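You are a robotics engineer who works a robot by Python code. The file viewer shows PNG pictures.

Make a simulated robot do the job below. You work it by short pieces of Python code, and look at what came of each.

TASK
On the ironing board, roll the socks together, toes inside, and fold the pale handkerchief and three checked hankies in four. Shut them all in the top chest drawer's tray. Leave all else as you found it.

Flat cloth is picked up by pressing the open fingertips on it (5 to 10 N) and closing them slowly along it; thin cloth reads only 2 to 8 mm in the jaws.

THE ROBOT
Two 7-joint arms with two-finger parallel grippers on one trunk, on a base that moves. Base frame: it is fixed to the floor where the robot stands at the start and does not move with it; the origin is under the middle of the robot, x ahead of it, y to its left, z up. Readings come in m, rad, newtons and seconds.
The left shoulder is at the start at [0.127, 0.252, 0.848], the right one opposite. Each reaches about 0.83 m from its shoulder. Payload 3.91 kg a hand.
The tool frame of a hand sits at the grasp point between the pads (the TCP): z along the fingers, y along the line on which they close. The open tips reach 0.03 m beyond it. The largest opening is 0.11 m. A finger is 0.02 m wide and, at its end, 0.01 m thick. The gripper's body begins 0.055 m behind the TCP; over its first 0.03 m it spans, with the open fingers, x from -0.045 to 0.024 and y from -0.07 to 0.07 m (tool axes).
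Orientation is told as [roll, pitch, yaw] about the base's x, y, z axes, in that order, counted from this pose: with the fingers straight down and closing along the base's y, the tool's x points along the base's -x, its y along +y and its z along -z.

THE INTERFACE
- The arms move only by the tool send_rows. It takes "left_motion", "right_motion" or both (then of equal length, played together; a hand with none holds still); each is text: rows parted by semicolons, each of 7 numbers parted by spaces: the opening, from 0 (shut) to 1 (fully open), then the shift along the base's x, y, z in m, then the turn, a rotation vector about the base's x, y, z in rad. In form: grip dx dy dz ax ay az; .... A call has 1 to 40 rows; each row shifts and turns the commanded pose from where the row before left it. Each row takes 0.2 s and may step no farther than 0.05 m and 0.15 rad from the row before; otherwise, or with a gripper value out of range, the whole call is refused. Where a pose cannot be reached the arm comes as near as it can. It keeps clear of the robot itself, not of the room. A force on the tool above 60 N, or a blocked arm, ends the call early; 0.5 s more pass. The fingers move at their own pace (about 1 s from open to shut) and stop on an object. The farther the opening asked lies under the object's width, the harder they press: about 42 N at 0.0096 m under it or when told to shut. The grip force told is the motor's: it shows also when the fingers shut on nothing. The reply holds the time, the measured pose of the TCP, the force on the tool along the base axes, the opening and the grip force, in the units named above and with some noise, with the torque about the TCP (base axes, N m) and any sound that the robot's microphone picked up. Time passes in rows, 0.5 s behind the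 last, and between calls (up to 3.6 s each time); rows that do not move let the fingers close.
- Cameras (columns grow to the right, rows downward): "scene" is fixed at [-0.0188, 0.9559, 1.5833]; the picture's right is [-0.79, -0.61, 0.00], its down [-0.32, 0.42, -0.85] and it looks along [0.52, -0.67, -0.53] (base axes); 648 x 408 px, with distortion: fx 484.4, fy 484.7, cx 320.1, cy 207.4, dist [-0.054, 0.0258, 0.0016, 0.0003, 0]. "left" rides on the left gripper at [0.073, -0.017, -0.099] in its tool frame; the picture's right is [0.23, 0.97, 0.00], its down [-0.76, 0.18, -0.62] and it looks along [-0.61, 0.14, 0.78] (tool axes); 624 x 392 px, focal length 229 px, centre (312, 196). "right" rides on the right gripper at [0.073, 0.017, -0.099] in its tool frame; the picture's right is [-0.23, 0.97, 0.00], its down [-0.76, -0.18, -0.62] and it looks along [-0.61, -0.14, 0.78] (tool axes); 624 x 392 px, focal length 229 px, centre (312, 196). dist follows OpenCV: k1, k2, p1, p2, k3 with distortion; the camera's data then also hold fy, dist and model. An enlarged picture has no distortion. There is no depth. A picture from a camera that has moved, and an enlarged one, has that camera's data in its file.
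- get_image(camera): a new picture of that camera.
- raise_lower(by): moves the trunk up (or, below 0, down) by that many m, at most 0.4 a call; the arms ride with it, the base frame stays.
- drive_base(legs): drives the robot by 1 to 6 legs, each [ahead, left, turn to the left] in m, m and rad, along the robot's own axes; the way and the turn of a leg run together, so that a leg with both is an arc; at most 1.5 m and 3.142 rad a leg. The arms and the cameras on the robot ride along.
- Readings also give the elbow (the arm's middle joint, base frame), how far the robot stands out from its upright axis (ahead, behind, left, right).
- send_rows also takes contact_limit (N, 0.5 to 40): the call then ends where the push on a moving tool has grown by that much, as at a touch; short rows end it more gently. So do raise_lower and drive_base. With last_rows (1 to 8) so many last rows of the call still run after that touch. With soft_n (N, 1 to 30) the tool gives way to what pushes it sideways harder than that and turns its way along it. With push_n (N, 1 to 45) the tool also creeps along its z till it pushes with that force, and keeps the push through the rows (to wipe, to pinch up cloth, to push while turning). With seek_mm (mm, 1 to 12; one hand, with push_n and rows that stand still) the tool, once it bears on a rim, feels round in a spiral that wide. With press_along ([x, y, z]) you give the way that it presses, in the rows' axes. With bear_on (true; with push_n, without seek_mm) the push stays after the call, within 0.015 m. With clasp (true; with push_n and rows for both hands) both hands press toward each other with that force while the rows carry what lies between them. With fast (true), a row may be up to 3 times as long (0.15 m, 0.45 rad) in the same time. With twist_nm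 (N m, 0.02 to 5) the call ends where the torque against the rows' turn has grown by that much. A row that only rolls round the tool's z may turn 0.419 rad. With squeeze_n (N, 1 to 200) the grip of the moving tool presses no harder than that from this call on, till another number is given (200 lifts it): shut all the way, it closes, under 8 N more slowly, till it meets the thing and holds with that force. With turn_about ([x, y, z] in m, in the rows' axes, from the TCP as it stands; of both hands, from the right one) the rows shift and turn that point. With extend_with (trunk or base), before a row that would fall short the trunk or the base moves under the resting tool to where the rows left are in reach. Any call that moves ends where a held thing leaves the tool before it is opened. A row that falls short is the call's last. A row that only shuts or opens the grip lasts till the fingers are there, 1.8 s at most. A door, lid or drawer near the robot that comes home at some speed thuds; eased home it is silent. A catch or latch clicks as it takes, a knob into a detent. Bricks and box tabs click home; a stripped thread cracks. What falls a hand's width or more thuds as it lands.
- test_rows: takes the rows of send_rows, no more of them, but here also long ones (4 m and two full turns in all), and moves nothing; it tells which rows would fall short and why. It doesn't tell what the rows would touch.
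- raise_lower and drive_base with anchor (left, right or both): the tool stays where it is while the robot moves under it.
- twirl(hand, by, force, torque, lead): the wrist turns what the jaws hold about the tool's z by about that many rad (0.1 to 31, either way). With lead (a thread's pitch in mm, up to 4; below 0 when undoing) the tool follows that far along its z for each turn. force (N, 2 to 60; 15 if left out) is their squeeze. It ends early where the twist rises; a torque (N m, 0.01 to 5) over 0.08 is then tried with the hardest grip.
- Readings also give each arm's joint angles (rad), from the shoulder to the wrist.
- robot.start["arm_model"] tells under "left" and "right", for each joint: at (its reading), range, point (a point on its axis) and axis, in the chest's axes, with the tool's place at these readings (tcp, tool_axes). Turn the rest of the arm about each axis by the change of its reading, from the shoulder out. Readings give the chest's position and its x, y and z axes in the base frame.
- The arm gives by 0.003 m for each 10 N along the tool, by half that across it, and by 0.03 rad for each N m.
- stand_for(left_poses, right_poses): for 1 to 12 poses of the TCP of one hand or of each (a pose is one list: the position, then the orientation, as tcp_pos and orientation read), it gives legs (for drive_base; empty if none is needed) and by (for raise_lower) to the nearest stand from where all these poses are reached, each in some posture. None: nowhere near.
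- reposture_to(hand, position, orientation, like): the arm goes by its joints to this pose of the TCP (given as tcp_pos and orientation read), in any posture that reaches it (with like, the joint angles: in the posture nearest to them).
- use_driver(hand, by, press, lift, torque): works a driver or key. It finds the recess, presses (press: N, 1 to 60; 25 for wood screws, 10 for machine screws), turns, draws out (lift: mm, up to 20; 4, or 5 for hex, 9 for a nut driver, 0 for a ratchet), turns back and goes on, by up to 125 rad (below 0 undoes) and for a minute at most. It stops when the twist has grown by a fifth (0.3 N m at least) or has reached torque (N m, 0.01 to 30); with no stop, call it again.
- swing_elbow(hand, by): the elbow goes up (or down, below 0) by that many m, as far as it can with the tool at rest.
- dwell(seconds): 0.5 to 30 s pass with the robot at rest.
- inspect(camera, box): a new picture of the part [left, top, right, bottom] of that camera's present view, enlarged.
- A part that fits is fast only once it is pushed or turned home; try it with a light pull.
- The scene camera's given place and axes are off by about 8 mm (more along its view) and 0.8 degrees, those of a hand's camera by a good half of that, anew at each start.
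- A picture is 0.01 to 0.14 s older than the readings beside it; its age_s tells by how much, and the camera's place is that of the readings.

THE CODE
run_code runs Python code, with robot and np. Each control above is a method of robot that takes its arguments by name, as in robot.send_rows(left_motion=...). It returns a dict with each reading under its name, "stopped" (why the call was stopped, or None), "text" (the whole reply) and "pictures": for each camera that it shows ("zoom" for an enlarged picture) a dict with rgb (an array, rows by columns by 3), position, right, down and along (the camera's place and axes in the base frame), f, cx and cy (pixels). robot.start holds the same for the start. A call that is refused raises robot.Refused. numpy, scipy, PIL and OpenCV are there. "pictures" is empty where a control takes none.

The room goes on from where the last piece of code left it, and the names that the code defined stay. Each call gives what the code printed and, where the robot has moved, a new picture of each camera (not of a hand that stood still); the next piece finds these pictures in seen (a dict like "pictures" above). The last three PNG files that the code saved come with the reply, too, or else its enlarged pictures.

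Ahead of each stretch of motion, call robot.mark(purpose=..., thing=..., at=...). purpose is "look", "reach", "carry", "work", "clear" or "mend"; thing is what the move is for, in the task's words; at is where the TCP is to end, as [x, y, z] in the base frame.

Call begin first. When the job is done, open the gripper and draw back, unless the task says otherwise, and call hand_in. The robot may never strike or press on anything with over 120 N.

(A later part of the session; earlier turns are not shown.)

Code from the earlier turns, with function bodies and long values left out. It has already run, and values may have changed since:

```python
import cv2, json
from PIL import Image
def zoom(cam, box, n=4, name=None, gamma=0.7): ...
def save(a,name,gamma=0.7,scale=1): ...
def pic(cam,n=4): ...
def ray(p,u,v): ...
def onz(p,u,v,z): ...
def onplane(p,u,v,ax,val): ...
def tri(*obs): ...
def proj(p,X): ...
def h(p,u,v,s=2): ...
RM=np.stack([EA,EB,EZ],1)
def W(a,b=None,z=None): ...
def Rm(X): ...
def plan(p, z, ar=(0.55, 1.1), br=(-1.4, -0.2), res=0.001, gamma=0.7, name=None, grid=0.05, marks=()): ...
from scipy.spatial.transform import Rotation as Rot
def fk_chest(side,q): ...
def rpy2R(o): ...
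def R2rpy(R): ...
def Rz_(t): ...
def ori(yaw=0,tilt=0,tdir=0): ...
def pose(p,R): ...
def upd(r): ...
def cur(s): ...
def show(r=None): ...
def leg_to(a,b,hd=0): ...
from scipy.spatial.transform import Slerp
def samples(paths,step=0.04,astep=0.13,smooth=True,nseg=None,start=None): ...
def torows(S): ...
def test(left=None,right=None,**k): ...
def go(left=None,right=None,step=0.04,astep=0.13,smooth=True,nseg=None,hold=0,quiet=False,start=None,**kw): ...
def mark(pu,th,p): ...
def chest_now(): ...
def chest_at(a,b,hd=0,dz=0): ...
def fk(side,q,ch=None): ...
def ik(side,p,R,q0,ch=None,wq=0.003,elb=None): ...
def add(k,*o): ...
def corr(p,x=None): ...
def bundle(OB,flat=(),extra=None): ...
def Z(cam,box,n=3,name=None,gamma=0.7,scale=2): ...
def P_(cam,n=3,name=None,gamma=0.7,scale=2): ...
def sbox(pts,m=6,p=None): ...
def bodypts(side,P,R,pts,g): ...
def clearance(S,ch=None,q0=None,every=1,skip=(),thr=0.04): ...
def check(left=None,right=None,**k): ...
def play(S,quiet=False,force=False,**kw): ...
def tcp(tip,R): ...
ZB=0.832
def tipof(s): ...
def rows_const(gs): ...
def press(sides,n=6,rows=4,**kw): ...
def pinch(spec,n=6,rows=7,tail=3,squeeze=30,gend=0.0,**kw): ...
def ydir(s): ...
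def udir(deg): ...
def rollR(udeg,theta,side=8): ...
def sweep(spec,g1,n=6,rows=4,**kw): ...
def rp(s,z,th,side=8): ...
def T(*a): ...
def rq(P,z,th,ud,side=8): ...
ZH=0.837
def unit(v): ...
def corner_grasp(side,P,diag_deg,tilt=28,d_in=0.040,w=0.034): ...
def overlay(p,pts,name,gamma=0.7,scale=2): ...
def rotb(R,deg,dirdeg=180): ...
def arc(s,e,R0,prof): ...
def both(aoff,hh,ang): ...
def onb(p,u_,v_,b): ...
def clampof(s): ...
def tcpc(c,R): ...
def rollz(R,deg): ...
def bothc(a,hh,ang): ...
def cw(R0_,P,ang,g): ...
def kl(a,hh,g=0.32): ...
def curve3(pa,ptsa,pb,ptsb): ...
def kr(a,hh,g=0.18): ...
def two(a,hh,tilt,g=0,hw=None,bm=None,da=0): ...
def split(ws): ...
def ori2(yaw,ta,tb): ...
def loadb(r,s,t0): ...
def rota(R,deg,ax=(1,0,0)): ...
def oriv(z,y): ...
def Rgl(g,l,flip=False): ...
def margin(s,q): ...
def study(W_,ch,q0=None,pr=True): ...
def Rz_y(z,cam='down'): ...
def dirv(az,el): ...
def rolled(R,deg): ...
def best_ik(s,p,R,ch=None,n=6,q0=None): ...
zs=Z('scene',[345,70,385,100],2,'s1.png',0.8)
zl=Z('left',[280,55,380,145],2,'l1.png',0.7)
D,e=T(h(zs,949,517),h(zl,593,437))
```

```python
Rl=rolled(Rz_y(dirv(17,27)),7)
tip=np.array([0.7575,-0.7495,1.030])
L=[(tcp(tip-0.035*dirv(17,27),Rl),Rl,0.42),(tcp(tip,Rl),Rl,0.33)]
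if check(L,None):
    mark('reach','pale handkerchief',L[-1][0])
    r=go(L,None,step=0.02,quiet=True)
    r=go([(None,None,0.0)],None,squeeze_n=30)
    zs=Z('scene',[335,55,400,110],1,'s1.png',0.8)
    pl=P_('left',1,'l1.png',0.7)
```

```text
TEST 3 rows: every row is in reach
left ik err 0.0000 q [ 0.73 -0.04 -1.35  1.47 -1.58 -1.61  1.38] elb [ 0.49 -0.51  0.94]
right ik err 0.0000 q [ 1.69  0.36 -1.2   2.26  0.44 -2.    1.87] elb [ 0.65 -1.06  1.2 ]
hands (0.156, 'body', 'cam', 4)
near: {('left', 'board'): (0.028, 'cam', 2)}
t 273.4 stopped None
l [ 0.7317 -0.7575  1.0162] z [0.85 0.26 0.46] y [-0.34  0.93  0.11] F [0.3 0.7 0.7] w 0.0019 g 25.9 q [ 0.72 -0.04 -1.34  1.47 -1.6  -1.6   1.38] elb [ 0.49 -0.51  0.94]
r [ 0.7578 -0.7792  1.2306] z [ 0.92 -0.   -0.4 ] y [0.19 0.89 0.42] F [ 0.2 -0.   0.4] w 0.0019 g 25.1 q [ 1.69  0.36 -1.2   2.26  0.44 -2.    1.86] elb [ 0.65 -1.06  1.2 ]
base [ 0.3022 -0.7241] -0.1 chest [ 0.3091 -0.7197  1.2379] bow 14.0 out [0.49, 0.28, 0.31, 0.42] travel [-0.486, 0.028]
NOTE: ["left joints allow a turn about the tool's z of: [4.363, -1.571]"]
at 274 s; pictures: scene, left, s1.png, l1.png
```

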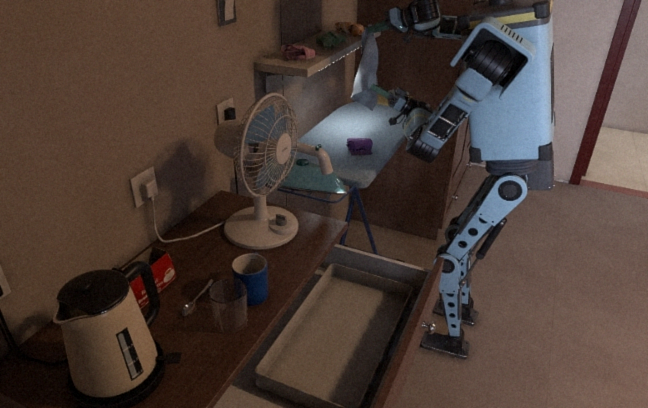

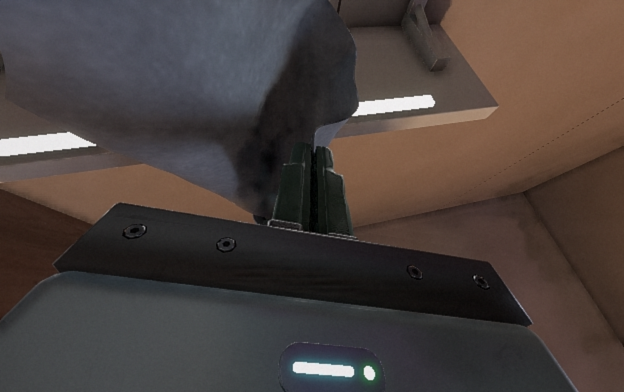

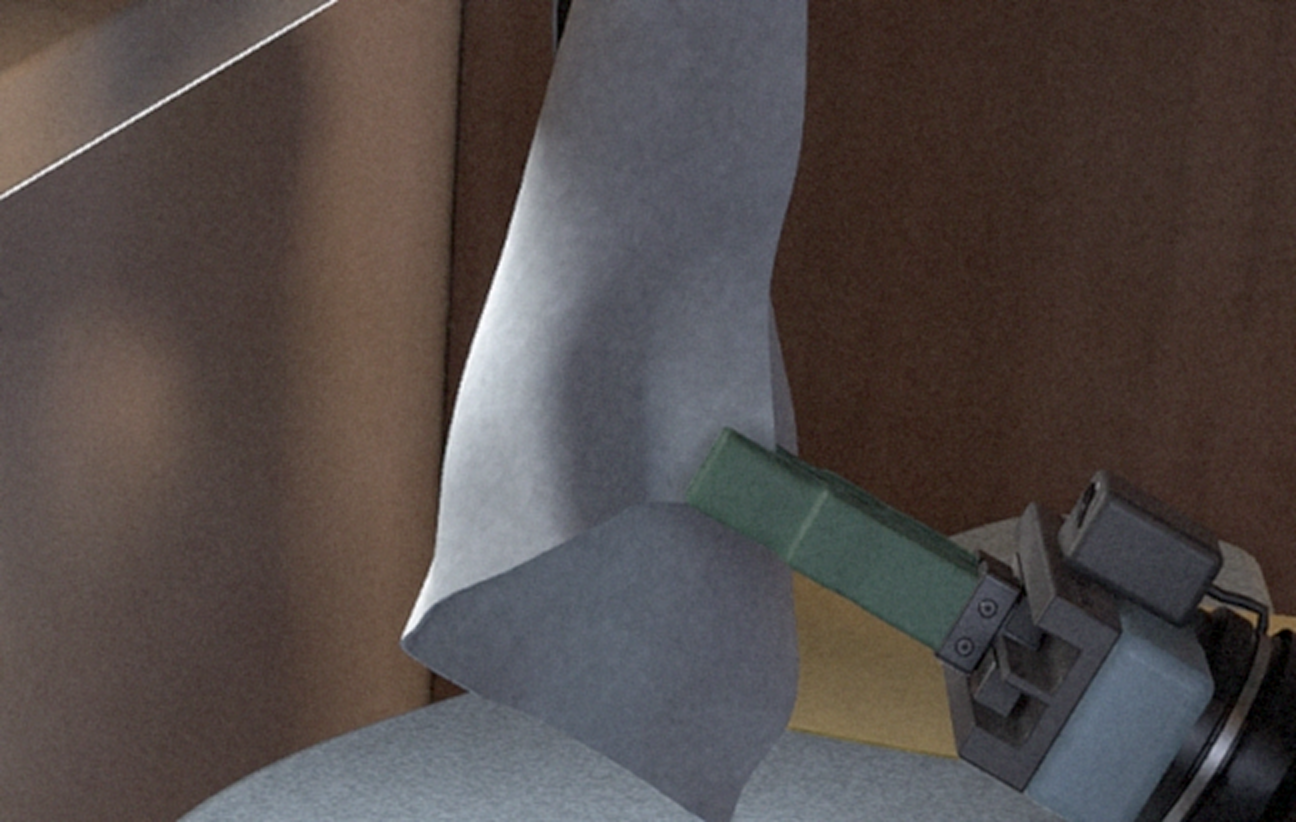

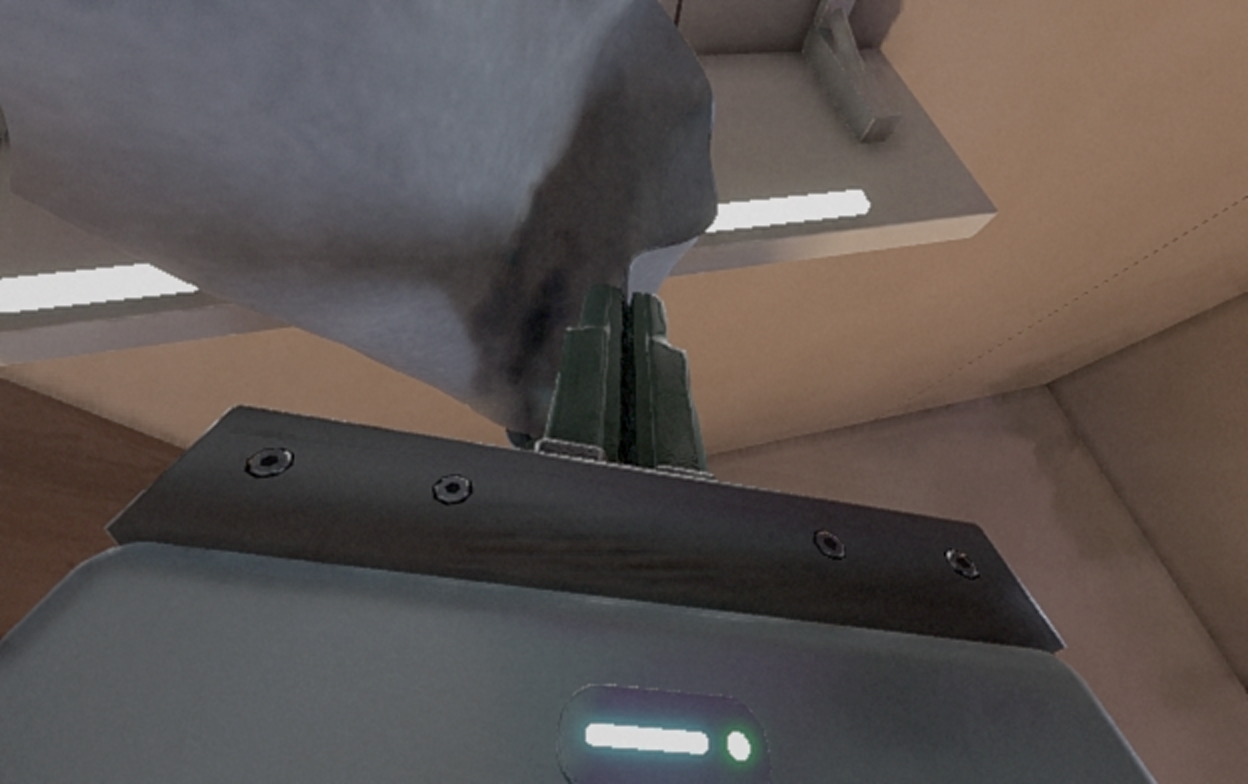

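```python
mark('carry','pale handkerchief',[0.62,-0.73,1.02])
r=upd(robot.drive_base(legs=[leg_to(0.19,-0.88,22)]));show(r)
print(tipof('left'),tipof('right'))
```

```text
t 276.8 stopped None
l [ 0.6074 -0.7504  1.016 ] z [0.69 0.55 0.46] y [-0.66  0.74  0.11] F [0.1 0.4 1.1] w 0.0019 g 25.1 q [ 0.72 -0.04 -1.34  1.47 -1.6  -1.6   1.38] elb [ 0.29 -0.61  0.94]
r [ 0.6396 -0.761   1.231 ] z [ 0.85  0.34 -0.4 ] y [-0.16  0.89  0.42] F [ 0.2 -0.   0.7] w 0.0019 g 25.3 q [ 1.69  0.36 -1.2   2.26  0.44 -2.    1.86] elb [ 0.65 -1.06  1.2 ]
base [ 0.1931 -0.8758] 22.0 chest [ 0.2011 -0.8728  1.2378] bow 13.9 out [0.49, 0.28, 0.31, 0.42] travel [-0.486, 0.028]
[ 0.6282 -0.7337  1.0298] [ 0.6652 -0.7509  1.2191]
at 277 s; pictures: scene, right, left
```

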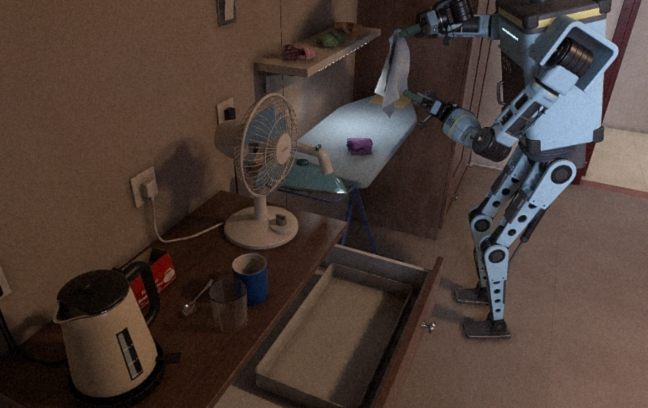

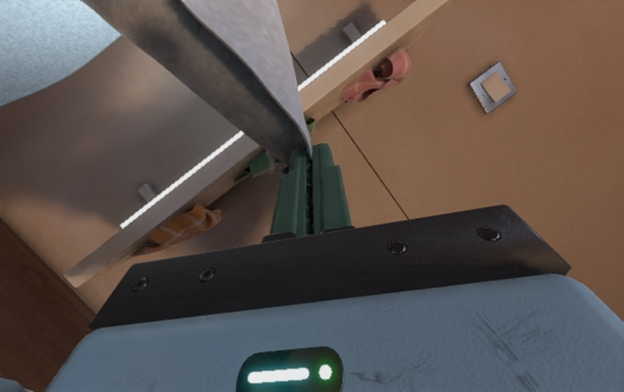

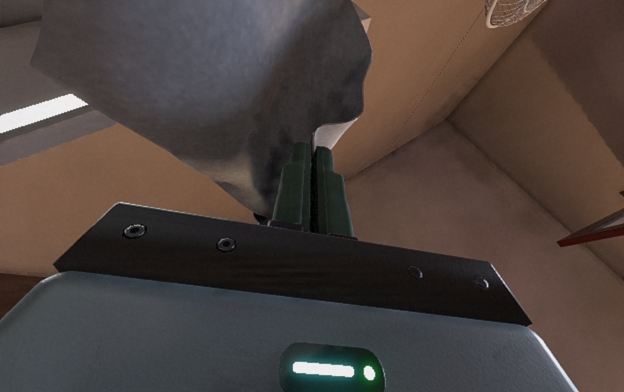

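```python
def sl(Ra,Rb,t): return Slerp([0,1],Rot.from_matrix([Ra,Rb]))(t).as_matrix()
b0=-0.86
RLe=Rgl(38,-3);RRe=Rgl(12,30)
RLc,RRc=cur('left')[1],cur('right')[1]
L=[(tcp(p,sl(RLc,RLe,t)),sl(RLc,RLe,t),0) for p,t in (([0.612,-0.78,1.085],0.35),([0.60,-0.83,1.122],0.7),([0.597,b0,1.12],1))]
Rr=[(tcp(p,sl(RRc,RRe,t)),sl(RRc,RRe,t),0) for p,t in (([0.73,-0.795,1.225],0.25),([0.775,-0.838,1.18],0.6),([0.789,b0,1.122],1))]
check(L,Rr)
S=samples({'left':L,'right':Rr})
print([round(float(np.linalg.norm((a[0]+0.03*RM.T@a[1][:,2])-(b[0]+0.03*RM.T@b[1][:,2]))),3) for a,b in zip(S['left'],S['right'])])
```

```text
TEST 14 rows: left hand would fall short: row 10, 11, 12, 13, 14 (row 10: the arm would meet the robot's body; short by 0.009 m and 0.105 rad; no clear posture reaches the last pose from here; it does with the base 0.0 m ahead and -0.1 to the left; it does with the tool turned by [0.122, -0.506, 0.035] rad about the base axes; with extend_with the robot looks for a place from which the rows are in reach)
left ik err 0.0366 q [ 0.93 -0.4  -0.89  1.95 -0.03 -2.01  0.62] elb [ 0.37 -0.7   1.02]
right ik err 0.0000 q [ 1.41  0.76 -0.76  1.76  1.33 -1.56  1.25] elb [ 0.62 -1.2   1.15]
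hands (0.075, 'body', 'cam', 10)
near: {}
[0.194, 0.19, 0.186, 0.184, 0.183, 0.184, 0.183, 0.181, 0.181, 0.182, 0.185, 0.187, 0.189, 0.191, 0.192]
at 281 s; pictures: scene
```

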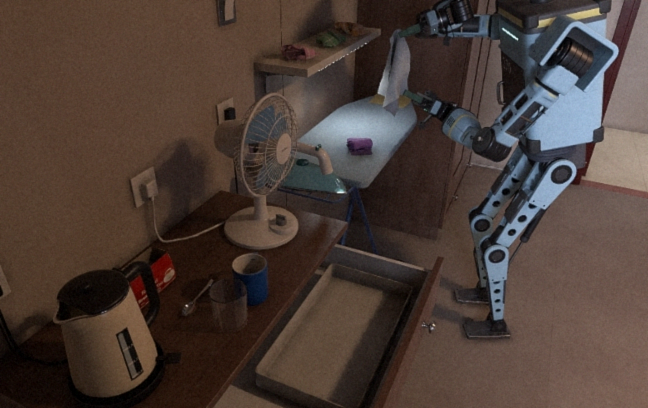

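```python
def trial(b0,gl,ll,full=True):
    RLe=Rgl(gl,ll);RRe=Rgl(12,30)
    L=[(tcp(p,sl(RLc,RLe,t)),sl(RLc,RLe,t),0) for p,t in (([0.612,-0.775,1.085],0.35),([0.60,b0+0.03,1.122],0.7),([0.597,b0,1.12],1))]
    Rr=[(tcp(p,sl(RRc,RRe,t)),sl(RRc,RRe,t),0) for p,t in (([0.73,-0.79,1.225],0.25),([0.775,b0+0.022,1.18],0.6),([0.789,b0,1.122],1))]
    if full:
        for d,hh in [(0.03,0.235),(0.11,0.16),(0.18,0.09),(0.13,0.08),(0.07,0.055),(0.02,0.03)]:
            Rl=Rgl(min(gl,40),ll*hh/0.28)
            L.append((tcp([0.597,b0+d,ZH+hh],Rl),Rl,0));Rr.append((tcp([0.792,b0+d,ZH+hh],RRe),RRe,0))
    return L,Rr
for b0,gl,ll in [(-0.86,50,-20),(-0.86,45,-30),(-0.86,60,-10),(-0.84,45,-20)]:
    print(b0,gl,ll);test(*trial(b0,gl,ll))
```

```text
-0.86 50 -20
TEST 28 rows: every row is in reach
-0.86 45 -30
TEST 28 rows: every row is in reach
-0.86 60 -10
TEST 26 rows: every row is in reach
-0.84 45 -20
TEST 28 rows: every row is in reach
at 284 s; pictures: scene
```

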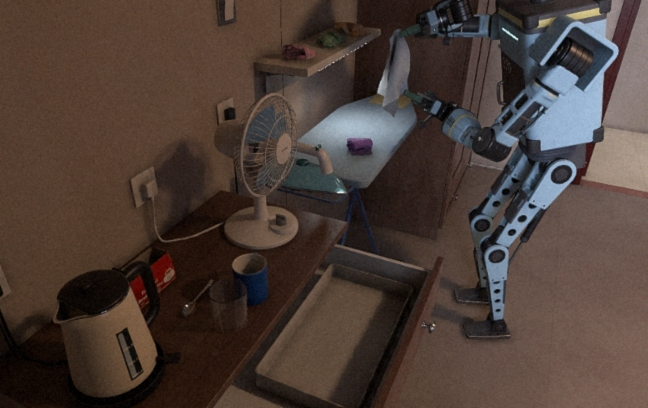

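```python
b0=-0.86
L,Rr=trial(b0,48,-18,False)
if check(L,Rr):
    mark('work','pale handkerchief',Rr[-1][0])
    r=go(L,Rr,step=0.025,astep=0.11,hold=2)
    print(tipof('left'),tipof('right'))
    zs=Z('scene',[335,35,445,140],1,'s1.png',0.8)
```

```text
TEST 14 rows: every row is in reach
left ik err 0.0000 q [ 0.78 -0.4  -0.85  2.14 -0.09 -1.93  0.66] elb [ 0.34 -0.71  0.99]
right ik err 0.0000 q [ 1.41  0.76 -0.76  1.76  1.33 -1.56  1.25] elb [ 0.62 -1.2   1.15]
hands (0.083, 'body', 'cam', 10)
near: {}
t 288.0 stopped None
l [ 0.5744 -0.8535  1.1393] z [ 0.74 -0.21 -0.64] y [ 0.    0.95 -0.31] F [-0.1  0.7  0.5] w 0.0019 g 25.3 q [ 1.   -0.23 -0.95  2.14  0.15 -1.92  0.97] elb [ 0.38 -0.64  1.01]
r [ 0.7826 -0.8743  1.1474] z [ 0.21  0.49 -0.85] y [0.   0.87 0.5 ] F [ 0.  -0.3  0.6] w 0.0019 g 25.5 q [ 1.46  0.79 -0.84  1.76  1.36 -1.52  1.27] elb [ 0.62 -1.21  1.16]
base [ 0.193 -0.876] 22.0 chest [ 0.2009 -0.8727  1.238 ] bow 13.9 out [0.57, 0.28, 0.32, 0.55] travel [-0.486, 0.028]
NOTE: ["left joints allow a turn about the tool's z of: [5.585, 0.0]", "right joints allow a turn about the tool's z of: [1.745, -4.189]"]
[ 0.5967 -0.8597  1.1202] [ 0.7889 -0.8596  1.122 ]
at 288 s; pictures: scene, right, left, s1.png
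```

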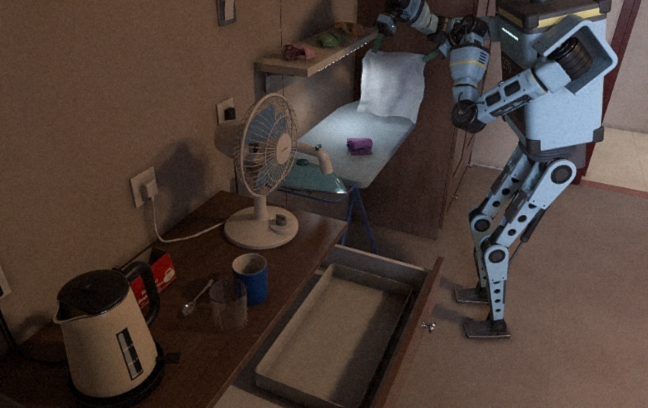

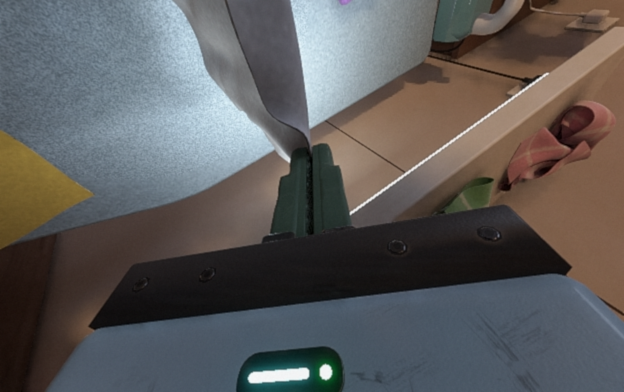

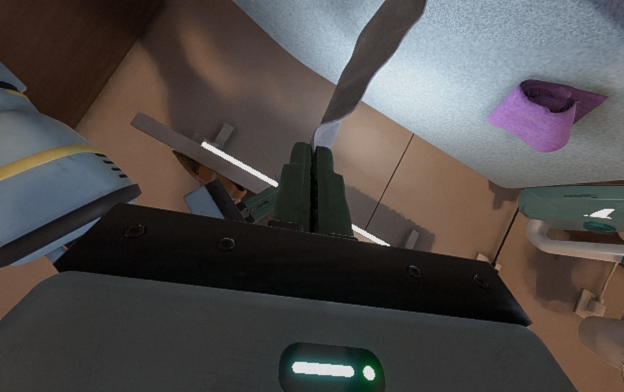

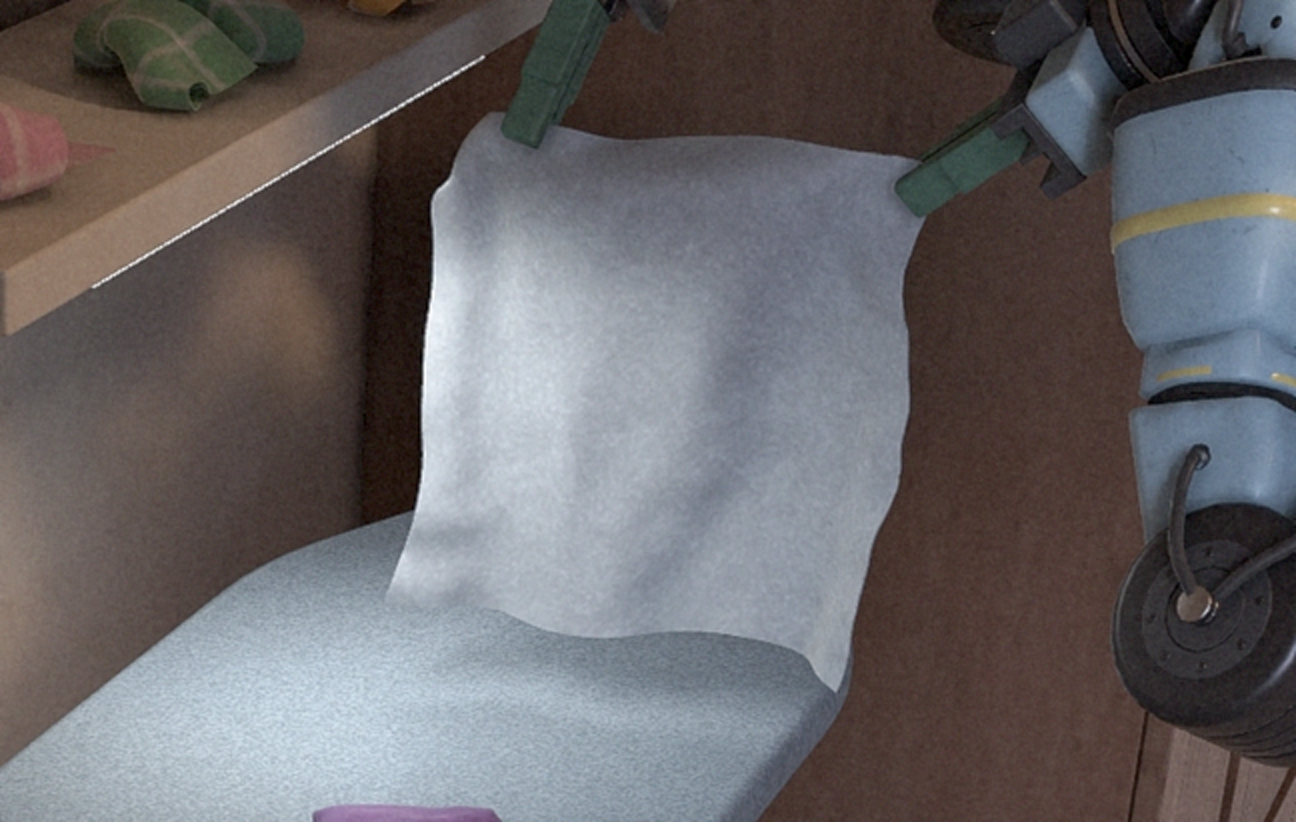

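```python
zs=Z('scene',[345,42,435,130],2,'s1.png',0.8)
pl=P_('left',2,'l1.png',0.7);pr=P_('right',2,'r1.png',0.7)
def gridb(p,b,ar,zr,name,res=0.0005,gamma=0.8):
    A=np.arange(ar[1],ar[0],-res);Zz=np.arange(zr[1],zr[0],-res);AA,ZZ=np.meshgrid(A,Zz)
    uv=proj(p,W(np.stack([AA,np.full_like(AA,b),ZZ],-1))).astype(np.float32)
    im=cv2.remap(np.asarray(p['rgb'],np.float32),uv[...,0],uv[...,1],cv2.INTER_CUBIC)
    im=np.clip((np.clip(im,0,255)/255)**gamma*255,0,255).astype(np.uint8).copy();ov=im.copy()
    for a in np.arange(np.ceil(ar[0]/0.05)*0.05,ar[1],0.05):
        x=int((ar[1]-a)/res);cv2.line(ov,(x,0),(x,im.shape[0]),(255,255,0),1);cv2.putText(im,'%.2f'%a,(x+2,12),0,0.4,(255,255,0),1)
    for z in np.arange(np.ceil(zr[0]/0.05)*0.05,zr[1],0.05):
        y=int((zr[1]-z)/res);cv2.line(ov,(0,y),(im.shape[1],y),(255,255,0),1);cv2.putText(im,'%.2f'%z,(2,y-2),0,0.4,(255,255,0),1)
    Image.fromarray(cv2.addWeighted(ov,0.3,im,0.7,0)).save(name)
gridb(zs,-0.86,(0.54,0.92),(0.81,1.16),'s1.png')
```

```text
at 290 s; pictures: l1.png, r1.png, s1.png
```

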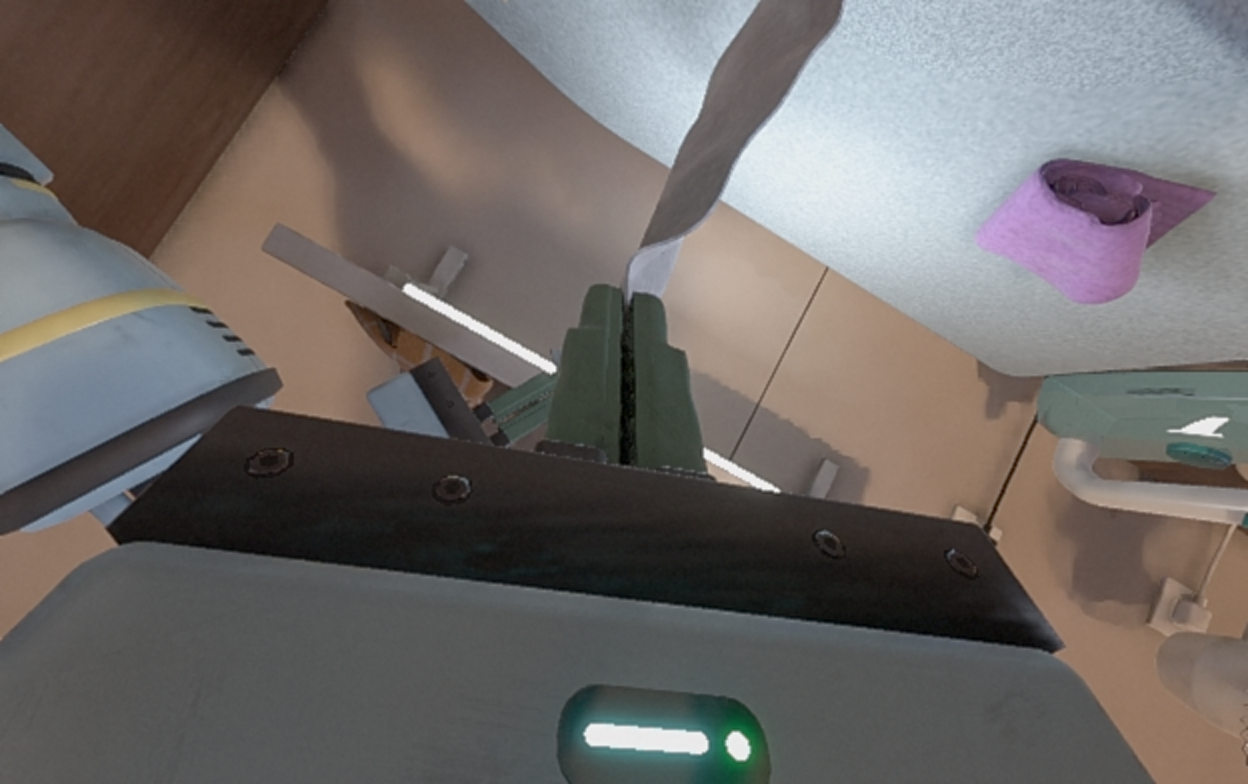

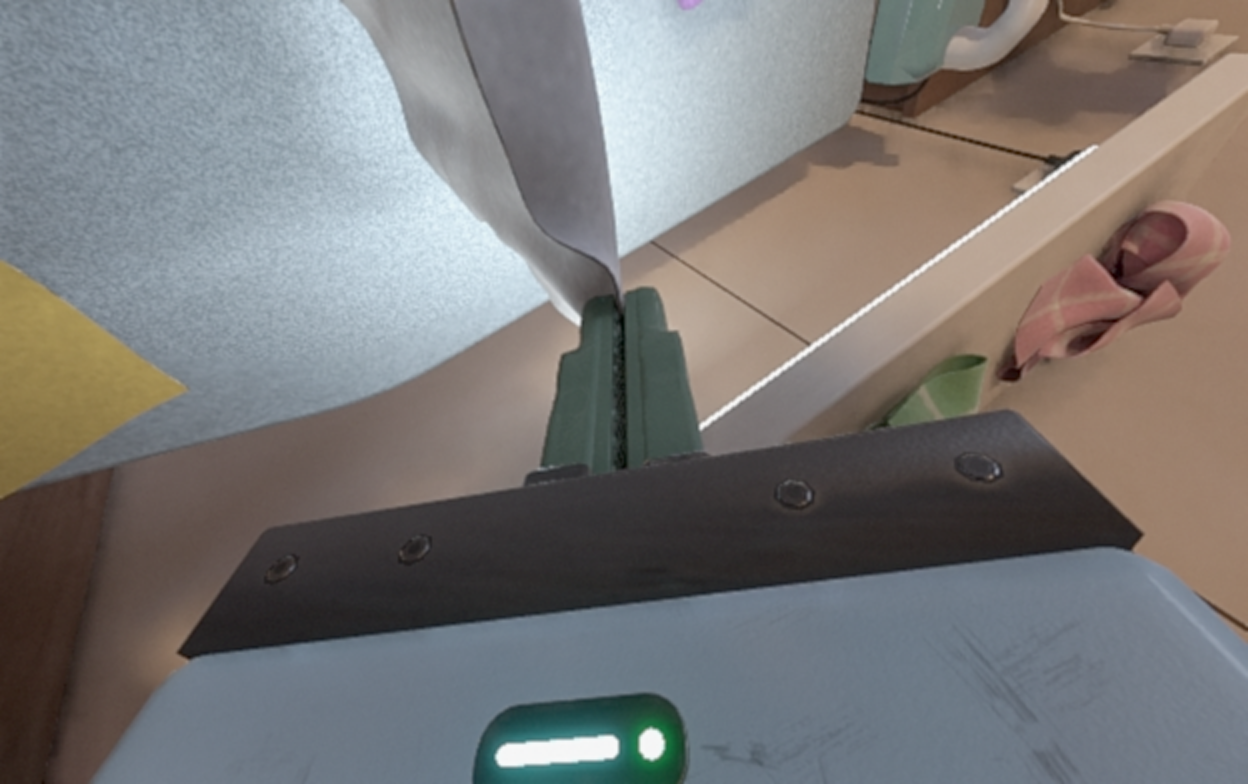

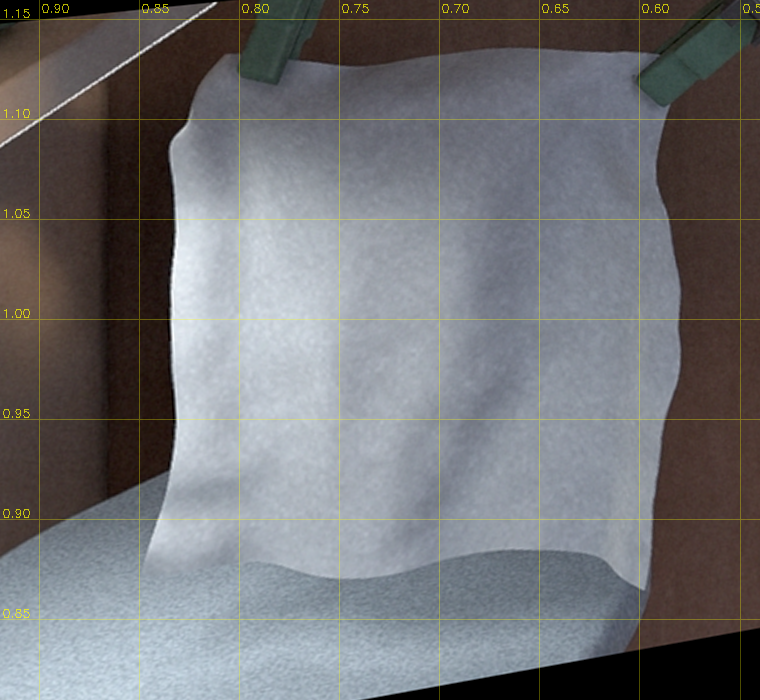

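```python
def inline(b,hh,gl,ll,gr,lr,an=0.594,af=0.792,g=0):
    Rl,Rr_=Rgl(gl,ll),Rgl(gr,lr)
    return [(tcp([an,b,ZH+hh],Rl),Rl,g),(tcp([af,b,ZH+hh],Rr_),Rr_,g)]
L,Rr=split([inline(-0.858,0.25,47,-17,11,26),inline(-0.825,0.208,44,-16,8,18),inline(-0.765,0.15,40,-14,6,8),inline(-0.695,0.085,38,-10,5,2)])
if check(L,Rr):
    mark('work','pale handkerchief',Rr[-1][0])
    r=go(L,Rr,step=0.02)
    zs=Z('scene',[345,85,435,145],2,'s1.png',0.9)
    pl=P_('left',2,'l1.png',0.8);pr=P_('right',2,'r1.png',0.8)
```

```text
TEST 9 rows: every row is in reach
left ik err 0.0000 q [ 0.71  0.32 -0.85  2.13  0.34 -1.51  0.72] elb [ 0.24 -0.49  0.95]
right ik err 0.0000 q [ 1.53  0.04 -1.24  0.79  1.08 -1.52  1.09] elb [ 0.61 -0.96  1.15]
hands (0.098, 'body', 'cam', 0)
near: {('right', 'shelf'): (0.039, 'body', 4)}
t 293.4 stopped None
l [ 0.5752 -0.6908  0.9443] z [ 0.62 -0.14 -0.78] y [-0.    0.98 -0.18] F [0.2 0.4 0.8] w 0.0019 g 25.5 q [ 0.76  0.36 -0.9   2.13  0.36 -1.48  0.78] elb [ 0.25 -0.48  0.96]
r [ 0.7894 -0.6959  0.9519] z [ 0.09  0.03 -1.  ] y [0.   1.   0.03] F [ 0.  -0.3  0.7] w 0.0019 g 24.9 q [ 1.52  0.04 -1.21  0.8   1.05 -1.53  1.09] elb [ 0.61 -0.96  1.14]
base [ 0.193 -0.876] 22.0 chest [ 0.201  -0.8723  1.2378] bow 14.0 out [0.66, 0.28, 0.42, 0.32] travel [-0.486, 0.028]
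NOTE: ["left joints allow a turn about the tool's z of: [5.411, -1.745]", "right joints allow a turn about the tool's z of: [1.92, -4.014]"]
at 294 s; pictures: scene, right, left, s1.png, l1.png, r1.png
```

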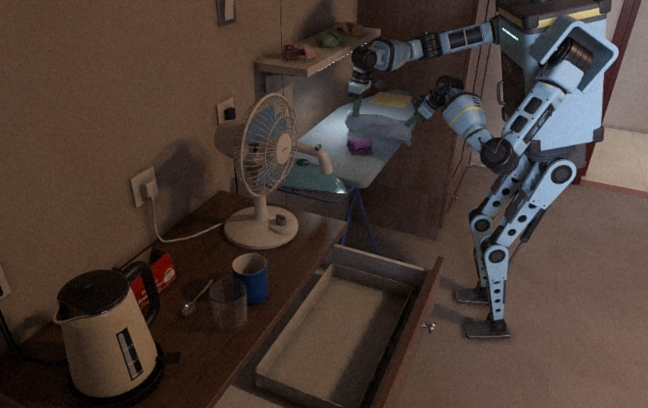

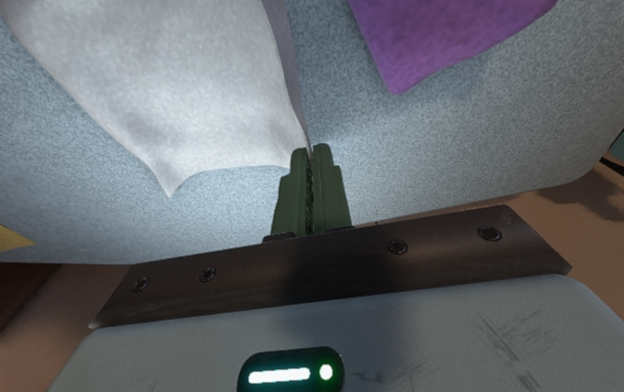

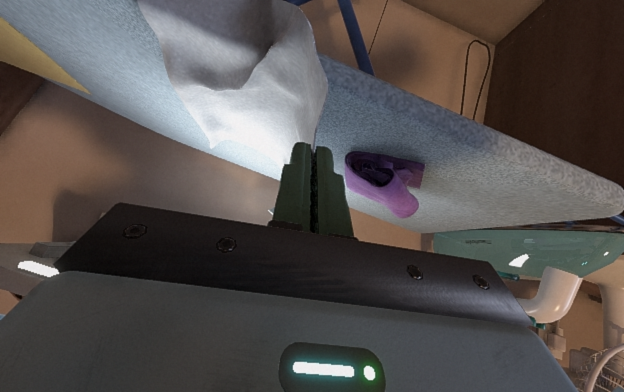

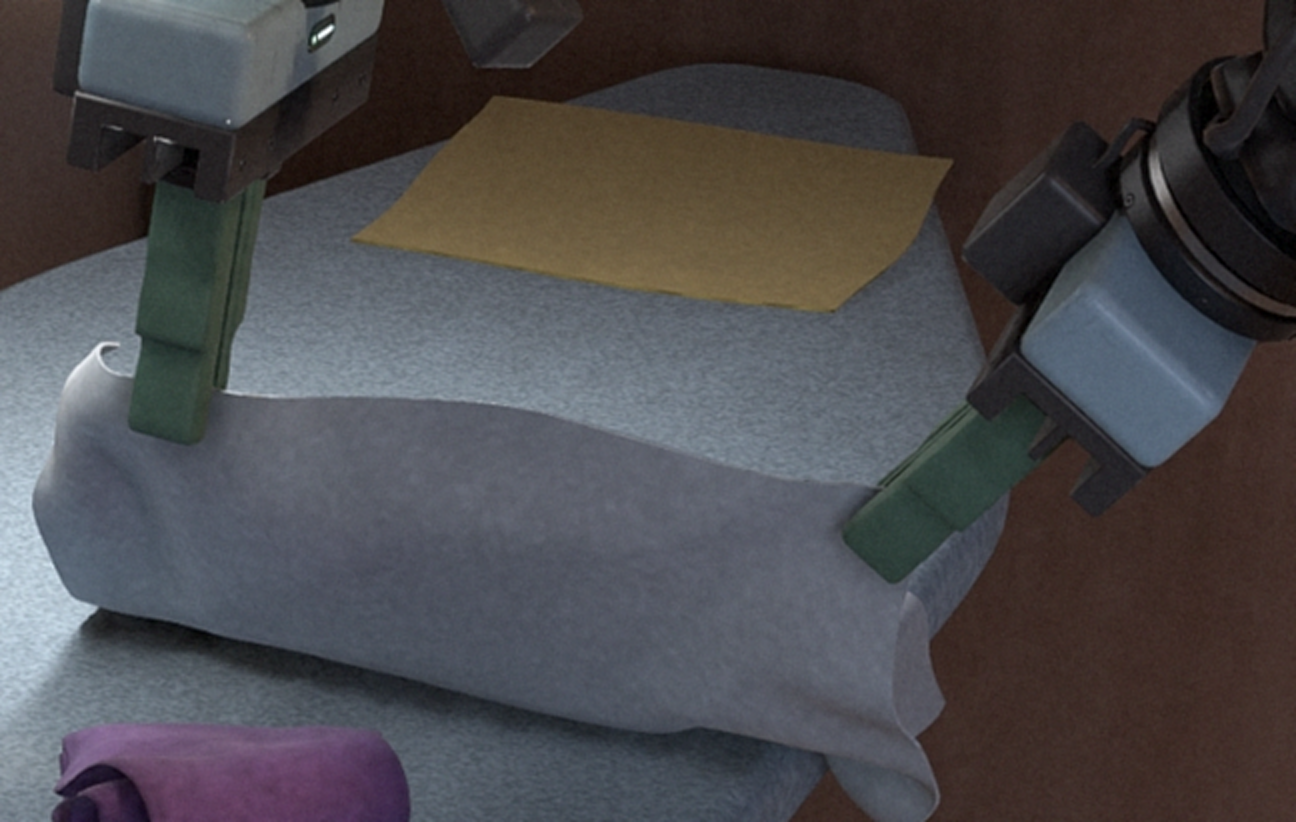

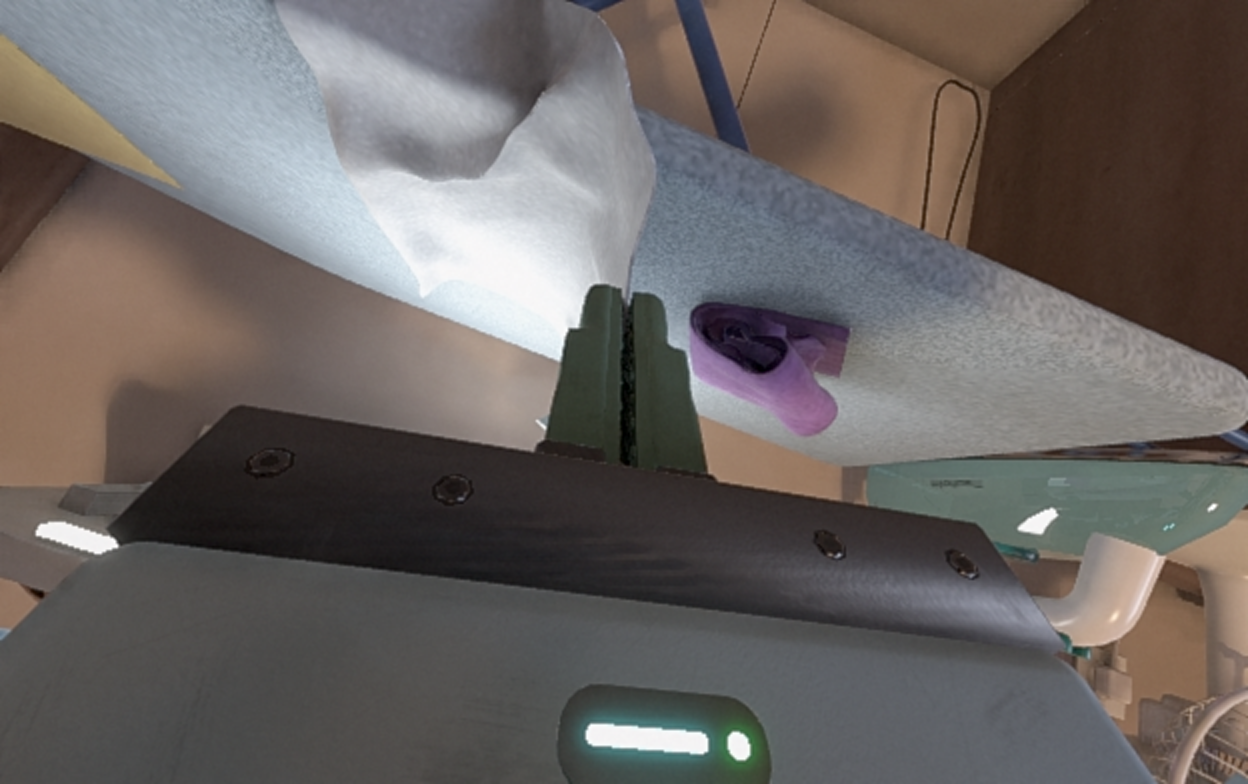

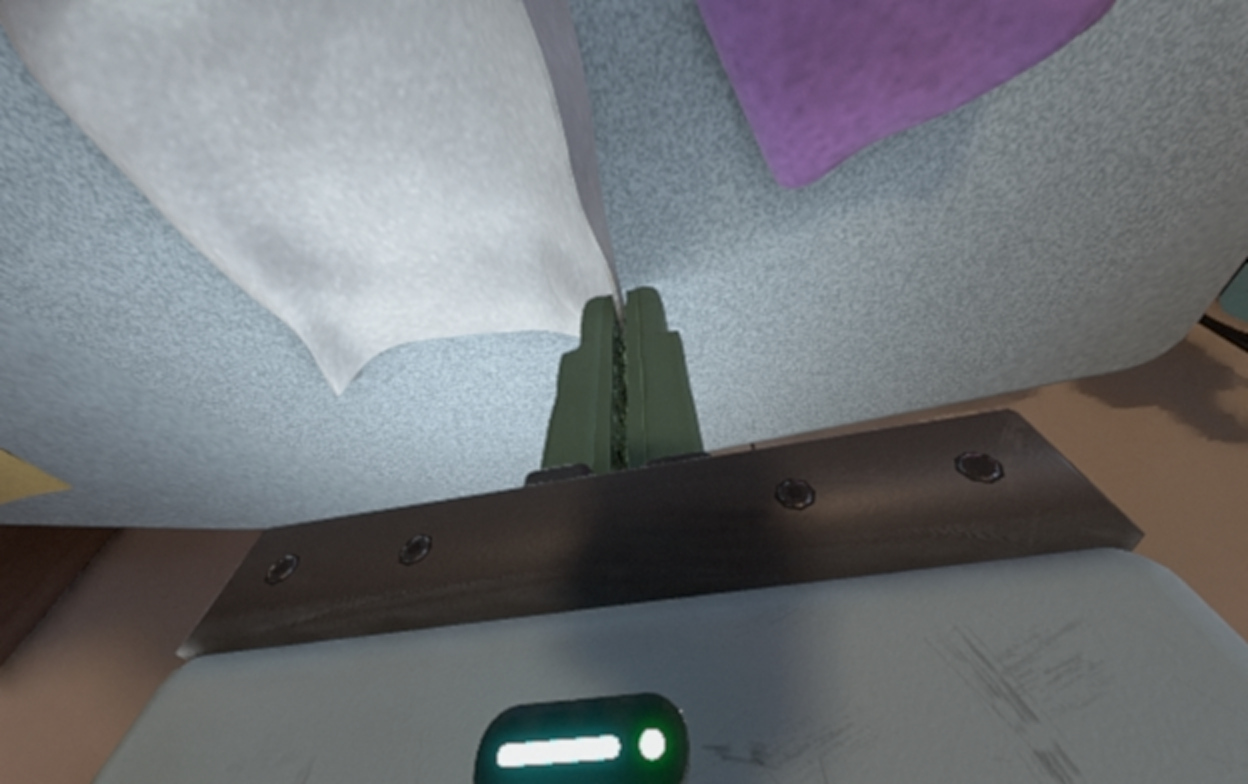

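```python
print('far corner',T(h(pr,340,393),h(pl,424,296)))
print('R',[Rm(onz(pr,u/2,v/2,ZH+0.002))[:2] for u,v in [(0,35),(60,110),(150,200),(280,318),(400,345),(530,332)]])
print('L',[Rm(onz(pl,u/2,v/2,ZH+0.002))[:2] for u,v in [(275,3),(320,90),(340,165),(385,235)]])
print('S',[Rm(onz(zs,u/2,v/2,ZB+0.003))[:2] for u,v in [(100,608),(300,655),(500,700),(680,733),(830,757)]])
```

```text
far corner (array([ 0.8361, -0.8499,  0.8592]), [0.0002, 0.0002])
R [array([ 0.6833, -0.8722]), array([ 0.7044, -0.8754]), array([ 0.7376, -0.8736]), array([ 0.799 , -0.8648]), array([ 0.8295, -0.8187]), array([ 0.8401, -0.7505])]
L [array([ 0.6192, -0.8646]), array([ 0.6594, -0.8655]), array([ 0.7195, -0.881 ]), array([ 0.7937, -0.8779])]
S [array([ 0.8353, -0.7547]), array([ 0.7699, -0.7472]), array([ 0.7068, -0.7413]), array([ 0.6532, -0.7412]), array([ 0.61  , -0.7434])]
at 294 s; pictures: none, as the robot has not moved
```

```python
L,Rr=split([inline(-0.705,0.072,38,-8,5,8,0.593,0.792),inline(-0.75,0.062,38,0,5,24,0.593,0.792),inline(-0.79,0.052,40,8,6,36,0.593,0.793),inline(-0.828,0.04,42,14,6,44,0.593,0.793)])
if check(L,Rr):
    mark('work','pale handkerchief',Rr[-1][0])
    r=go(L,Rr,step=0.018)
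    zs=Z('scene',[350,90,430,140],3,'s1.png',1.0)
    pl=P_('left',2,'l1.png',0.8);pr=P_('right',2,'r1.png',0.8)
```

```text
TEST 8 rows: every row is in reach
left ik err 0.0000 q [ 0.81 -0.04 -1.36  1.8  -0.18 -1.71  0.87] elb [ 0.31 -0.6   0.96]
right ik err 0.0000 q [ 0.96  0.71 -0.84  1.49  1.38 -0.93  0.83] elb [ 0.57 -1.21  1.04]
hands (0.108, 'body', 'cam', 4)
near: {}
t 297.4 stopped None
l [ 0.5734 -0.8331  0.8993] z [ 0.67  0.18 -0.72] y [0.   0.97 0.24] F [0.5 0.6 0.5] w 0.0019 g 26.0 q [ 0.81 -0.04 -1.36  1.8  -0.18 -1.71  0.87] elb [ 0.31 -0.6   0.96]
r [ 0.7905 -0.8495  0.8982] z [ 0.1   0.69 -0.71] y [0.   0.72 0.7 ] F [-0.7  0.1  0.4] w 0.0019 g 26.1 q [ 0.98  0.72 -0.87  1.48  1.41 -0.92  0.82] elb [ 0.57 -1.21  1.05]
base [ 0.193 -0.876] 22.0 chest [ 0.2015 -0.8723  1.2374] bow 14.0 out [0.59, 0.28, 0.31, 0.53] travel [-0.486, 0.028]
NOTE: ["left joints allow a turn about the tool's z of: [3.84, -0.873]", "right joints allow a turn about the tool's z of: [2.269, -3.84]"]
at 298 s; pictures: scene, right, left, s1.png, l1.png, r1.png
```

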